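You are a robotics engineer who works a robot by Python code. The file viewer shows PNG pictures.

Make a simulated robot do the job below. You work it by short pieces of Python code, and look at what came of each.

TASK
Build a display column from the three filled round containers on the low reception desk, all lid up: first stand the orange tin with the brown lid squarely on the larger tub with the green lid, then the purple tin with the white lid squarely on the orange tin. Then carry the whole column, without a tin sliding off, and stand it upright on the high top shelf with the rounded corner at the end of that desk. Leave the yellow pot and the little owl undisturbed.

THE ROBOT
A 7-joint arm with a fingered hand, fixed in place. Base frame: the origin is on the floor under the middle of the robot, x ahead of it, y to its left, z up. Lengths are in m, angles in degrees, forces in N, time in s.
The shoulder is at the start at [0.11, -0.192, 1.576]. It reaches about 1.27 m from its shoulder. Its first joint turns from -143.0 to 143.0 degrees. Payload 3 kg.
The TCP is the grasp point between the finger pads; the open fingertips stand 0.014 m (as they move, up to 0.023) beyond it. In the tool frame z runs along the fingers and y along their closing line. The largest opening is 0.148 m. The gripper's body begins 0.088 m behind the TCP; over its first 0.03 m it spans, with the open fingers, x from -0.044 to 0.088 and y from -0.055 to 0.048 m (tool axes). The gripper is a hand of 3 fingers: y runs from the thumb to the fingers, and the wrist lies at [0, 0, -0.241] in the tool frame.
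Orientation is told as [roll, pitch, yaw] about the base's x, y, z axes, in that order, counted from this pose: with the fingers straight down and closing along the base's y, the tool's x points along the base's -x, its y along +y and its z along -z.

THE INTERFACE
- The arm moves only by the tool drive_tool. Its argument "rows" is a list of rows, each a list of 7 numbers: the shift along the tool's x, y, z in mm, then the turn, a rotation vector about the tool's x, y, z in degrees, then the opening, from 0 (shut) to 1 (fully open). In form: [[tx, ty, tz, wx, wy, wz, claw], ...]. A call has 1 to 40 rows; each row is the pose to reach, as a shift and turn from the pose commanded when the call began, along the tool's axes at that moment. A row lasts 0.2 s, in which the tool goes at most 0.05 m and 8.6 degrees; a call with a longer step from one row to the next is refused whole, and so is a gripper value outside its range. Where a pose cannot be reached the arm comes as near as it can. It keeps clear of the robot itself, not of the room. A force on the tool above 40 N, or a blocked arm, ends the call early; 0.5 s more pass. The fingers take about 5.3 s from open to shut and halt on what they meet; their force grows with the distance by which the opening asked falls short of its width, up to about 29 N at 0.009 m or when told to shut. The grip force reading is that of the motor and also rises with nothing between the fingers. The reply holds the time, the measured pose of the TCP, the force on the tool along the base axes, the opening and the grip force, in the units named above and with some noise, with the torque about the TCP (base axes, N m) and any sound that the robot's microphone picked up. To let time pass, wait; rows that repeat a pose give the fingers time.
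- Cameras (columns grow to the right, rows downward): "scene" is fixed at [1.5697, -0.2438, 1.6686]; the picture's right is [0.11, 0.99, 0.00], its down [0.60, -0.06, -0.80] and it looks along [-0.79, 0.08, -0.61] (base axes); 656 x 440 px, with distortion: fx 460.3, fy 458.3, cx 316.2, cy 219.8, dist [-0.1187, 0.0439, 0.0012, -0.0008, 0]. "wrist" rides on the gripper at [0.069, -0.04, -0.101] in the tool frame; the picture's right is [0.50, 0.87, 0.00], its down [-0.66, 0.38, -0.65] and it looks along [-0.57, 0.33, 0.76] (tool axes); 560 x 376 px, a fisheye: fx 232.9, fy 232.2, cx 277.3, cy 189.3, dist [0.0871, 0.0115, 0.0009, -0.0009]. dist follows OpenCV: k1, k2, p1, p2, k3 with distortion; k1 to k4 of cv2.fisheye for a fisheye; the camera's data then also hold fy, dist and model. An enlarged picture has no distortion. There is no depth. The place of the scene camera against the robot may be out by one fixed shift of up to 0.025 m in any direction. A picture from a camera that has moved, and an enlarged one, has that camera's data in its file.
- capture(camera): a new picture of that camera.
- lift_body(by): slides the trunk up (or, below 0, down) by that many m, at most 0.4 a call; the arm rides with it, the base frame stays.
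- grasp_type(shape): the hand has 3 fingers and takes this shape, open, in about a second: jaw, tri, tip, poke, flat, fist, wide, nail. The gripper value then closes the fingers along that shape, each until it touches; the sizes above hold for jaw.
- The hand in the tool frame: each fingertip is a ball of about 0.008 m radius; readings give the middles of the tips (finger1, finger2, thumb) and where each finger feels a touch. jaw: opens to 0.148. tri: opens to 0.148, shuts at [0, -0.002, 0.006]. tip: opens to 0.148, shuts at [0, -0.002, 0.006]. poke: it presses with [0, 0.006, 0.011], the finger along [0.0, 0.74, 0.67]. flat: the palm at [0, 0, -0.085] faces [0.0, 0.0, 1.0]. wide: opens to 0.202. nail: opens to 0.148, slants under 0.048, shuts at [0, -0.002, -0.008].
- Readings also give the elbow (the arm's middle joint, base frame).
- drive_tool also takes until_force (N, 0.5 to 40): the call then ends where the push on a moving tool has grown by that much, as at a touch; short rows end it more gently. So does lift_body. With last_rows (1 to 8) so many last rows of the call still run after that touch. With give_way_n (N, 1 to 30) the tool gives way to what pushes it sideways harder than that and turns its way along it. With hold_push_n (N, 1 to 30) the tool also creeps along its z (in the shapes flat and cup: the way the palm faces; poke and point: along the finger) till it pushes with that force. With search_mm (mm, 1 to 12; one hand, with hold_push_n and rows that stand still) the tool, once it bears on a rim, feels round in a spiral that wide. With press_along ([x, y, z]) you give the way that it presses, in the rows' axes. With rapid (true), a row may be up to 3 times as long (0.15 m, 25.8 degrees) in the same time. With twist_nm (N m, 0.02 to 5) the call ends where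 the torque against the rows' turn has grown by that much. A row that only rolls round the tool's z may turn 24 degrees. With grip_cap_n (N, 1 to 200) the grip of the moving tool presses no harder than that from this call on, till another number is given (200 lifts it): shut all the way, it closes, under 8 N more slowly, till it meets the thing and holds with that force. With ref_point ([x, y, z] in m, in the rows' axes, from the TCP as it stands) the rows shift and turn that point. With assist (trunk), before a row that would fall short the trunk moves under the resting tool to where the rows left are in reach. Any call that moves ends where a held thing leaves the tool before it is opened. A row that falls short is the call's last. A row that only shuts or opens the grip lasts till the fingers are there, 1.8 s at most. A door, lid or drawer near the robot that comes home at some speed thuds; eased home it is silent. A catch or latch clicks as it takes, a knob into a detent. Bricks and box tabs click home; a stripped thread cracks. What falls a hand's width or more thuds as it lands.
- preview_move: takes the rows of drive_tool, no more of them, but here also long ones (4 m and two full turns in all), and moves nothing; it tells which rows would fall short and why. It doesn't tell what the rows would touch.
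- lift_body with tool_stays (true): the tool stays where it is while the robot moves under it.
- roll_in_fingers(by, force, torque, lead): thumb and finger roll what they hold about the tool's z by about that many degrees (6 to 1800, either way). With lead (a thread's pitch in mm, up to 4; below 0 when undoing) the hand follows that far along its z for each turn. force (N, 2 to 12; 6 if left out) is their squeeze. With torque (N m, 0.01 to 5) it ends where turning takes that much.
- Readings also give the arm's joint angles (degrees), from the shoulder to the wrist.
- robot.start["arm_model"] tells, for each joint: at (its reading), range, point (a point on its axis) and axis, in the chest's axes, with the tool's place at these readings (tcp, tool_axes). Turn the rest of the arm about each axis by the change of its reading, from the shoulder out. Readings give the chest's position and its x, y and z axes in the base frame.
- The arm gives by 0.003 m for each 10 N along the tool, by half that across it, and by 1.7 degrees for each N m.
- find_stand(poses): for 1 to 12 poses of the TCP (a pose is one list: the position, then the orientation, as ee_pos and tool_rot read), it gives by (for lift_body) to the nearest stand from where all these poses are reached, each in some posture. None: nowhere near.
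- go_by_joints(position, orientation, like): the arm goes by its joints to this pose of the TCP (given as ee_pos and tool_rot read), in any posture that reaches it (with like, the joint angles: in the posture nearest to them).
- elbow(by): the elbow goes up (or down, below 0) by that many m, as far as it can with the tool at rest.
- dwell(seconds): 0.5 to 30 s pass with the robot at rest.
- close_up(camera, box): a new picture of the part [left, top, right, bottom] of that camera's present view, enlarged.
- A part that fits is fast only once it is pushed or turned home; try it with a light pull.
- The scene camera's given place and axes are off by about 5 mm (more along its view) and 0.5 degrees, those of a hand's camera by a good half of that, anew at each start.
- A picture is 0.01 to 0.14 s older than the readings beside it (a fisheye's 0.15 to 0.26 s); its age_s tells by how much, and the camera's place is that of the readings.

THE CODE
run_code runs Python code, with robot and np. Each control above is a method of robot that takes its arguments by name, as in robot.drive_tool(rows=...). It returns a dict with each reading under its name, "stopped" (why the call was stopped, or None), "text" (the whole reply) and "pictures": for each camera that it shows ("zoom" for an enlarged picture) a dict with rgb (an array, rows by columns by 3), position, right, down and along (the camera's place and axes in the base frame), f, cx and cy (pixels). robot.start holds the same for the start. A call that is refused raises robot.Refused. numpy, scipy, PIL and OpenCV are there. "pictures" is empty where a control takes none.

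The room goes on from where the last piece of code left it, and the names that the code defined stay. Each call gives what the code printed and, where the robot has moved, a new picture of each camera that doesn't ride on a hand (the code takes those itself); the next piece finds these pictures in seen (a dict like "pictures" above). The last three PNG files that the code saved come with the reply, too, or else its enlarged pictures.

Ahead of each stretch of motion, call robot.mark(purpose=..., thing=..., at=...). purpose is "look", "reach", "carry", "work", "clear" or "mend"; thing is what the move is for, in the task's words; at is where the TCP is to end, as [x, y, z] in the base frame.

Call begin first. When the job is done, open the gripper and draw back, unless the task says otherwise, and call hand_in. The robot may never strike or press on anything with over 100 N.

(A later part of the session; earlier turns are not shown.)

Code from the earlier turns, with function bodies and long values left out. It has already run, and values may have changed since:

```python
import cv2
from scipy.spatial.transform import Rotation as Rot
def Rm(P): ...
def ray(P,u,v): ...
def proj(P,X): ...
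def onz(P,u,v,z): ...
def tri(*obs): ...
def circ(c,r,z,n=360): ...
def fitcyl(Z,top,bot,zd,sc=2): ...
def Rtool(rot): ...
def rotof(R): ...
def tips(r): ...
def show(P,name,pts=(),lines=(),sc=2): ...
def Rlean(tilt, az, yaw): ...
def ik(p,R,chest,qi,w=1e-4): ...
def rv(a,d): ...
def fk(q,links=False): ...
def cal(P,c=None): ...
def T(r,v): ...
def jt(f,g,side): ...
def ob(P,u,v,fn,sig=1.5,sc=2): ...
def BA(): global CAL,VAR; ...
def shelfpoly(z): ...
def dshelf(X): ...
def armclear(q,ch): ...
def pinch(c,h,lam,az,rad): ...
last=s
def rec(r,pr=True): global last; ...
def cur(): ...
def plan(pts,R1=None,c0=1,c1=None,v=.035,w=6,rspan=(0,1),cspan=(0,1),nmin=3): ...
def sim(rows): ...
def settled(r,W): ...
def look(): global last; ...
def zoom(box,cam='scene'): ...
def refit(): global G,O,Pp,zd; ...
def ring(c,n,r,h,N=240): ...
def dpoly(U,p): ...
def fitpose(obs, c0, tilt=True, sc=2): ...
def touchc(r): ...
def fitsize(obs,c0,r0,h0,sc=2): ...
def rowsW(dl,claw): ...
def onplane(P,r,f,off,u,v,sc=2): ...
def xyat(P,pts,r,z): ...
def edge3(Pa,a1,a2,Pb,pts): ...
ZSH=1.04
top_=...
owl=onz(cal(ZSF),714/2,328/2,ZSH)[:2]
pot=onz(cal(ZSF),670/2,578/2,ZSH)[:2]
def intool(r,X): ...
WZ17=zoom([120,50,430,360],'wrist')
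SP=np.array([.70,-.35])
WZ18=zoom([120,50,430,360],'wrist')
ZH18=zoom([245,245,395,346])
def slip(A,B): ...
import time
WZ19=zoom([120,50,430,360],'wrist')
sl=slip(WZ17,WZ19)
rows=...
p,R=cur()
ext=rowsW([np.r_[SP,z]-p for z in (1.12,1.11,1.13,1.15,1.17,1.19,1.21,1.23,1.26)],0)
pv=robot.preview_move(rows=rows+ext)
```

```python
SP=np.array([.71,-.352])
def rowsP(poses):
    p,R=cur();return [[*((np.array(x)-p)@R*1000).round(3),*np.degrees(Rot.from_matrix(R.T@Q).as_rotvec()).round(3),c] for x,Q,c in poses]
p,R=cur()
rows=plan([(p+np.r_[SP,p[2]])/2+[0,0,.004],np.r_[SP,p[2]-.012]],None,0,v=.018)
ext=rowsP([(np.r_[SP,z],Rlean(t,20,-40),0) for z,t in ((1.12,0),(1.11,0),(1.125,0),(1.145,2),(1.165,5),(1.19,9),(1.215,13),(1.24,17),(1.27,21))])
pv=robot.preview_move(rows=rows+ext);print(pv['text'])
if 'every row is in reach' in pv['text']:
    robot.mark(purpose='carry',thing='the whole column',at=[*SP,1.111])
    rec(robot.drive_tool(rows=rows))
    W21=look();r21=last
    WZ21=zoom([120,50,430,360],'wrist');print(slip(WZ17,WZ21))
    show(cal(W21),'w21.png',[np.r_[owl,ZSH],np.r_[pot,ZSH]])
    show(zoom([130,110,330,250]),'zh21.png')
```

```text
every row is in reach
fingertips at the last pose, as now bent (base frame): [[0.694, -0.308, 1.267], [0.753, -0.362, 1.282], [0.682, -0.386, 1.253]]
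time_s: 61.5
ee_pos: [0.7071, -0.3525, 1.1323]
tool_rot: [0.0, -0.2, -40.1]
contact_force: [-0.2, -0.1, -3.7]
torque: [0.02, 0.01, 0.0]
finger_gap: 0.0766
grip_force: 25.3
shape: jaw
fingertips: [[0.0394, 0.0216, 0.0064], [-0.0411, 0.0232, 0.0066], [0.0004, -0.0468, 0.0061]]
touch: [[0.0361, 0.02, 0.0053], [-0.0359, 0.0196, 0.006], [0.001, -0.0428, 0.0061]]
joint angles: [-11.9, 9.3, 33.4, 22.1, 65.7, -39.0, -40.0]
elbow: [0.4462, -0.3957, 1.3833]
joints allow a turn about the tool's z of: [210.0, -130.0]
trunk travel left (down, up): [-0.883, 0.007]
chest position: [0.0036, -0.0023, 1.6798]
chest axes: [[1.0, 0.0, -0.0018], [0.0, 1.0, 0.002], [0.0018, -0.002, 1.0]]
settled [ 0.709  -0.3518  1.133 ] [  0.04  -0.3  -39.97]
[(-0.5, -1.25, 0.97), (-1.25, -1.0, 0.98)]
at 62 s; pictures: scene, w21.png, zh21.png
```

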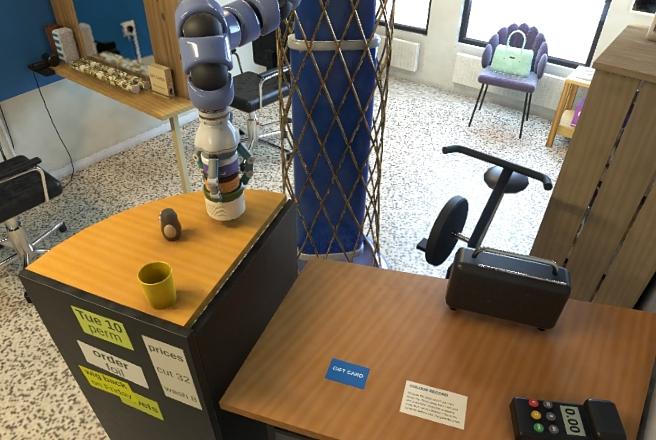

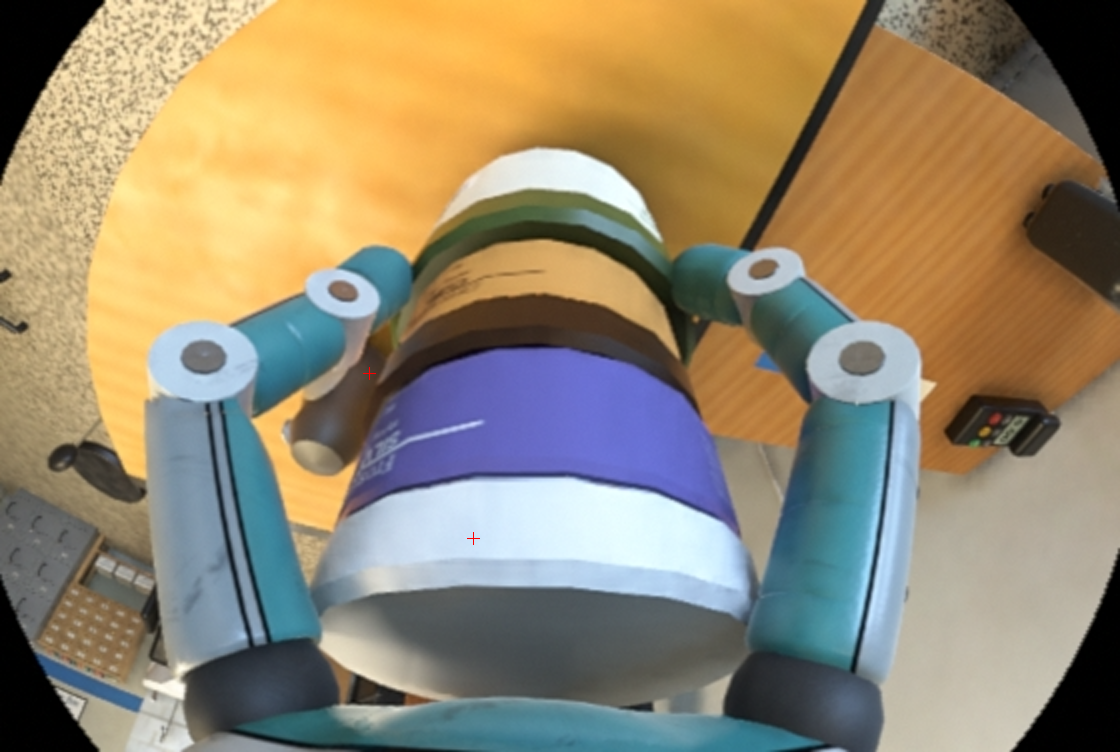

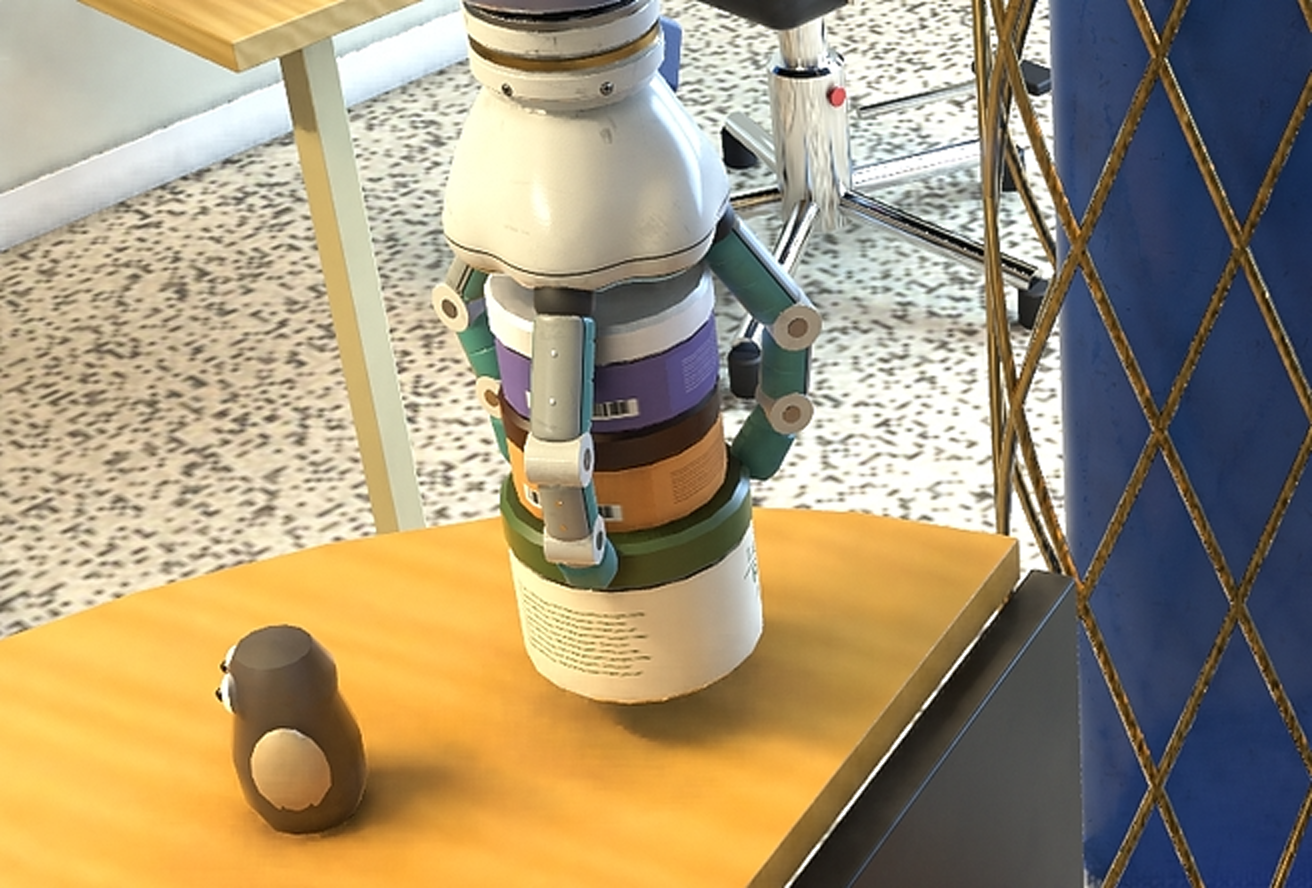

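```python
robot.mark(purpose='carry',thing='the whole column',at=[*SP,1.111])
rec(robot.drive_tool(rows=rowsW([[0,0,-z/1000] for z in (3,7,11,14,16.5,18,19.3,20.5,21.7,22.9,24.1,25.3,26.5,27.7,29,30.3)],0),until_force=5.5))
W22=look();r22=last
WZ22=zoom([120,50,430,360],'wrist');print(slip(WZ17,WZ22))
show(zoom([130,110,330,250]),'zh22.png')
```

```text
time_s: 64.7
ee_pos: [0.707, -0.3533, 1.1116]
tool_rot: [0.0, -0.2, -40.1]
contact_force: [0.5, 0.2, -1.9]
torque: [0.02, -0.05, 0.01]
finger_gap: 0.0769
grip_force: 25.7
shape: jaw
fingertips: [[0.0394, 0.0216, 0.0064], [-0.0411, 0.0232, 0.0066], [0.0004, -0.0468, 0.0061]]
touch: [[0.0352, 0.02, 0.006], [-0.0368, 0.0202, 0.0059], [0.0008, -0.0428, 0.006]]
joint angles: [-12.8, 8.8, 32.9, 21.6, 63.9, -38.2, -41.0]
elbow: [0.4487, -0.3915, 1.3734]
joints allow a turn about the tool's z of: [210.0, -130.0]
trunk travel left (down, up): [-0.882, 0.008]
chest position: [0.0034, -0.0021, 1.6798]
chest axes: [[1.0, 0.0, -0.0017], [0.0, 1.0, 0.0019], [0.0017, -0.0019, 1.0]]
stopped in row 13: the force on the tool changed by as much as was asked; the commanded pose now lies on the row's line, as far along as the tool got
settled [ 0.7088 -0.353   1.1111] [ 1.000e-02 -2.800e-01 -3.999e+01]
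[(-0.75, -1.5, 0.98), (-2.0, -0.75, 0.98)]
at 65 s; pictures: scene, zh22.png
```

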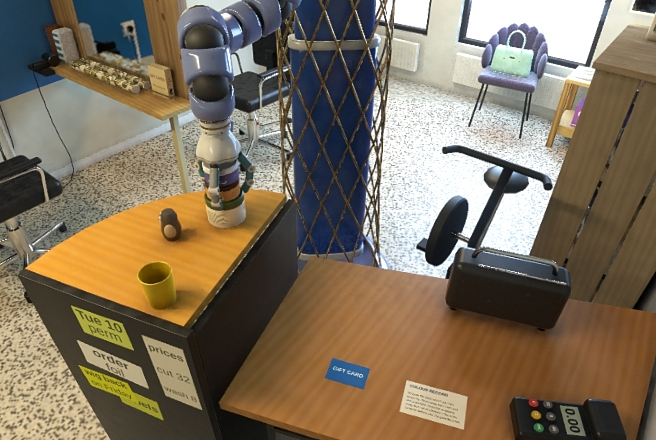

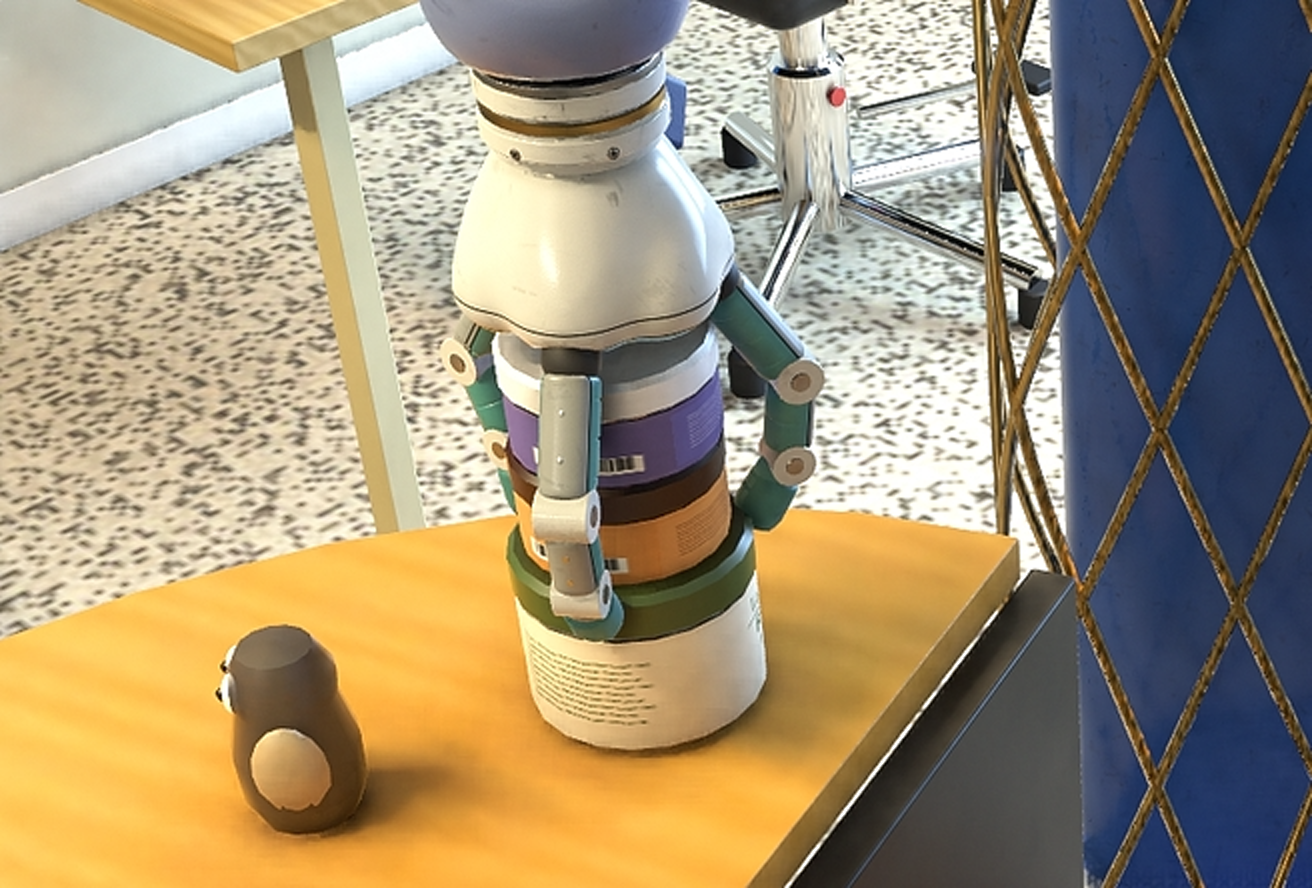

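```python
p,R=cur()
seq=((.005,0,.78),(.014,0,.82),(.027,1.2,.86),(.043,3.5,.9),(.062,6.5,.94),(.084,10,.97),(.108,13.5,1),(.133,17.5,1),(.157,21,1),(.175,23.5,1),(.185,25,1))
rows=rowsP([(p+[0,0,z],Rlean(t,20,-40),c) for z,t,c in seq])
pv=robot.preview_move(rows=rows);print(pv['text'])
if 'every row is in reach' in pv['text']:
    robot.mark(purpose='clear',thing='the whole column',at=(p+[0,0,.185]).tolist())
    rec(robot.drive_tool(rows=[[0,0,0,0,0,0,.74]]+rows))
    W23=look()
    show(zoom([130,0,430,200],'wrist'),'w23.png')
    ZF=zoom([165,150,290,234]);show(ZF,'zf.png')
    show(zoom([10,60,400,330]),'zf2.png')
```

```text
every row is in reach
fingertips at the last pose, as now bent (base frame): [[0.694, -0.308, 1.29], [0.752, -0.362, 1.307], [0.684, -0.386, 1.274]]
time_s: 69.0
ee_pos: [0.707, -0.352, 1.2978]
tool_rot: [21.7, -12.2, -42.7]
contact_force: [0.7, 0.0, 0.3]
torque: [0.04, -0.01, -0.02]
finger_gap: 0.1467
grip_force: 0.1
shape: jaw
fingertips: [[0.0711, 0.0414, 0.0051], [-0.071, 0.0405, 0.0062], [-0.0004, -0.0817, 0.0064]]
joint angles: [16.4, 11.6, 30.9, 30.5, 86.1, -36.3, -26.9]
elbow: [0.3789, -0.4795, 1.4448]
joints allow a turn about the tool's z of: [200.0, -140.0]
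trunk travel left (down, up): [-0.882, 0.008]
chest position: [0.0014, -0.0036, 1.6797]
chest axes: [[1.0, -0.0001, -0.0013], [0.0001, 1.0, 0.0021], [0.0013, -0.0021, 1.0]]
settled [ 0.709  -0.3521  1.2973] [ 21.78 -12.25 -42.51]
at 69 s; pictures: scene, w23.png, zf.png, zf2.png
```

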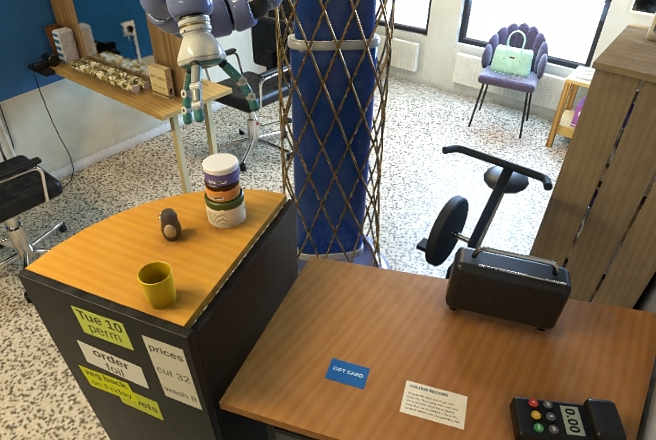

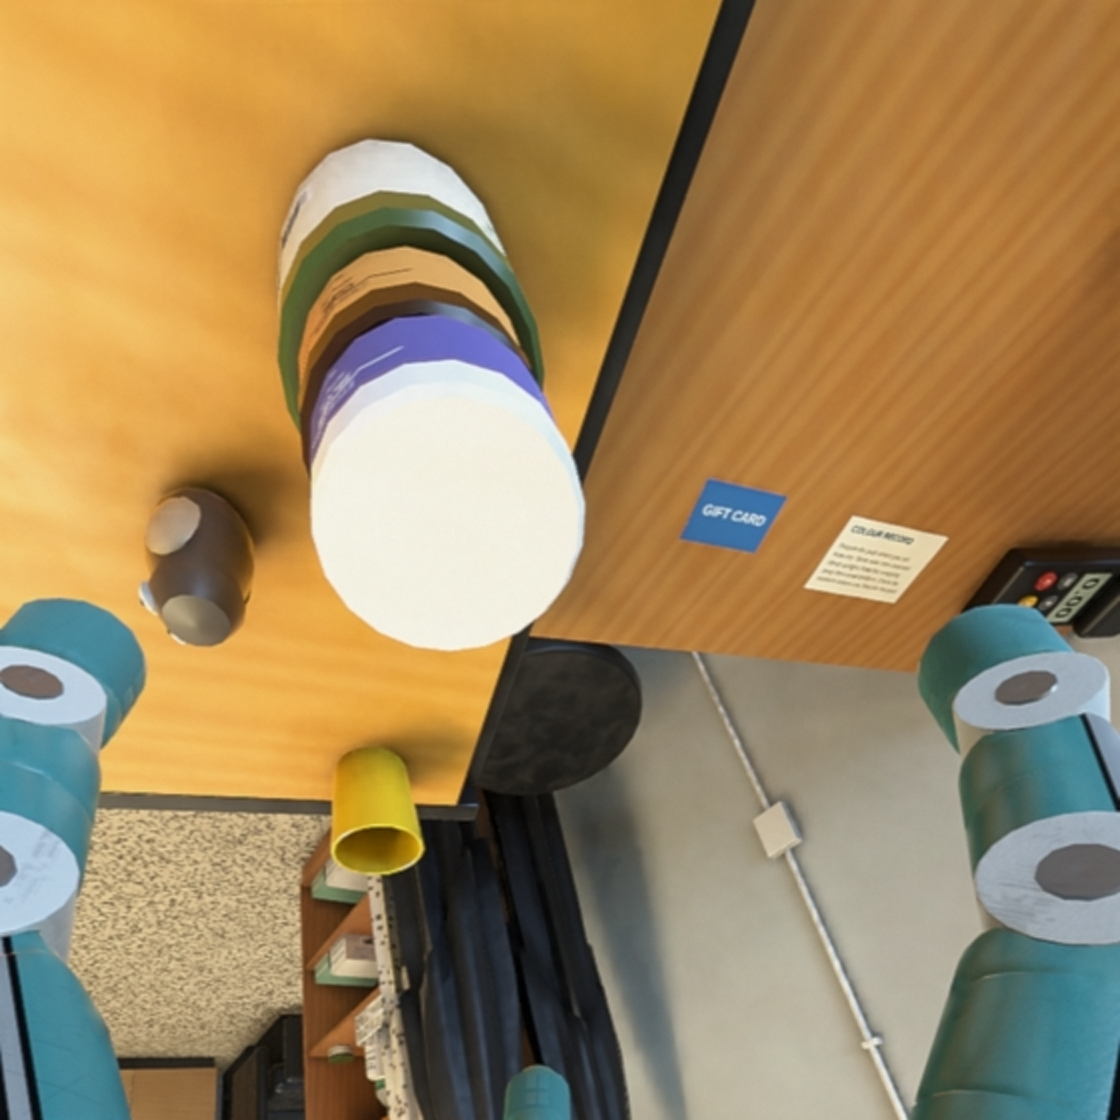

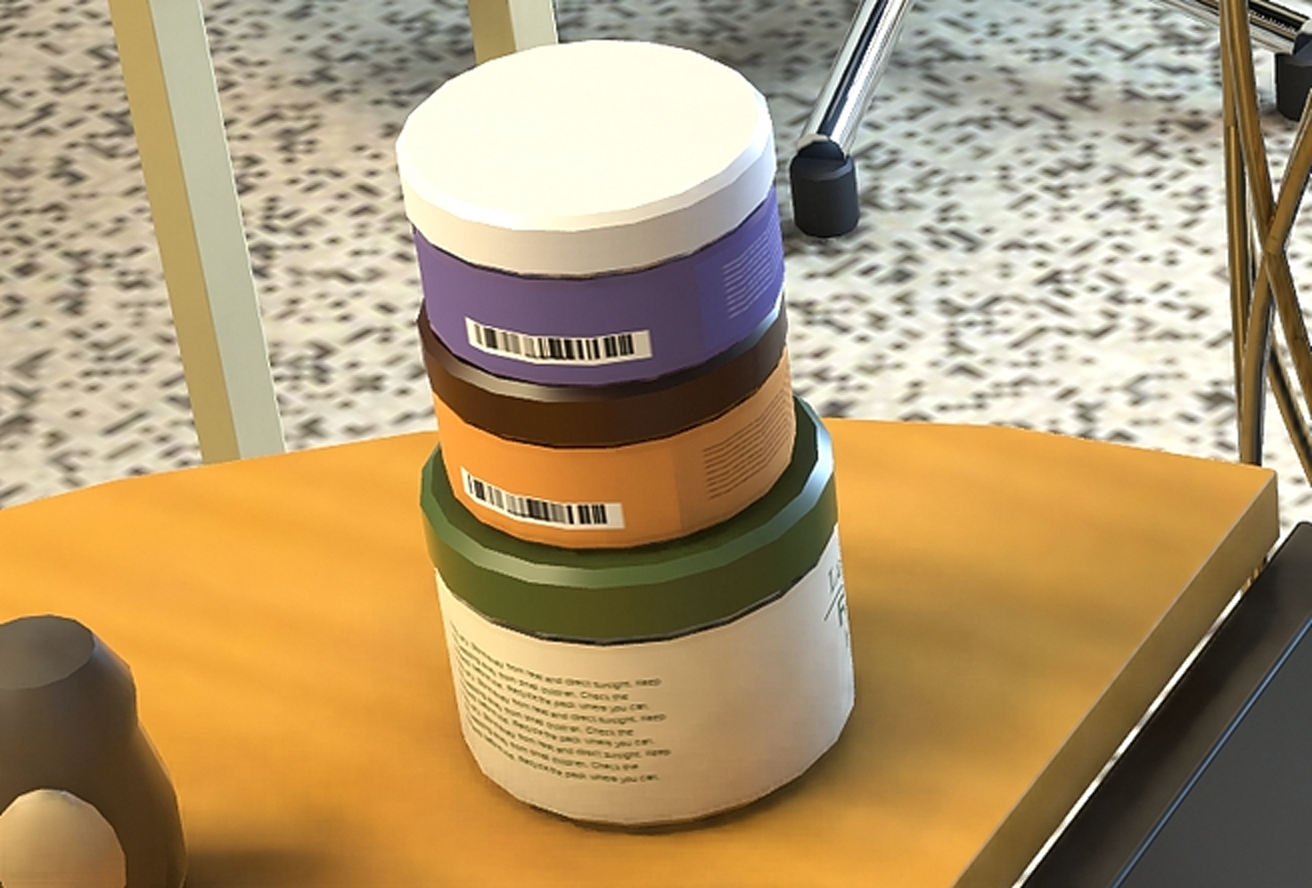

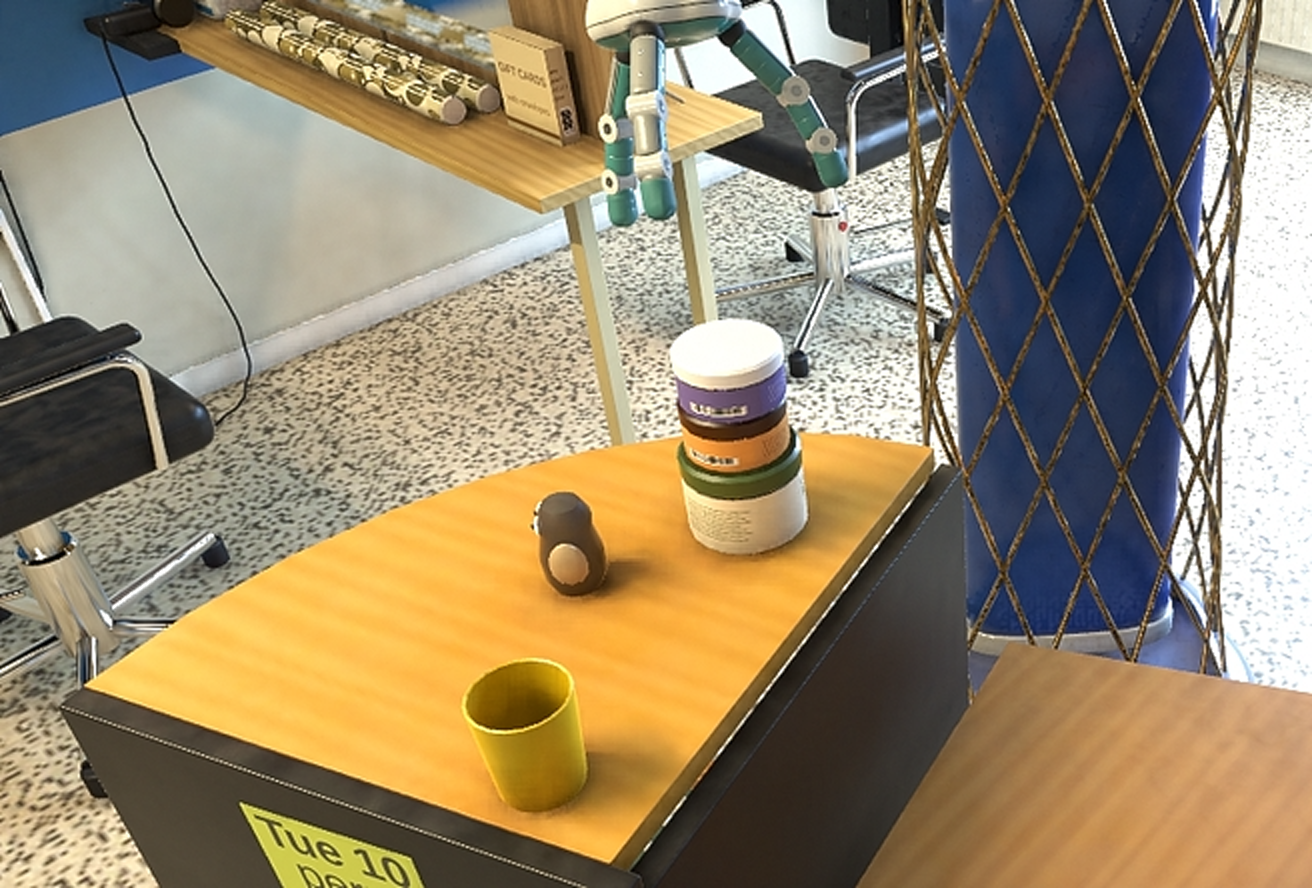

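Request:
hand_in()

```text
Handed in.
```

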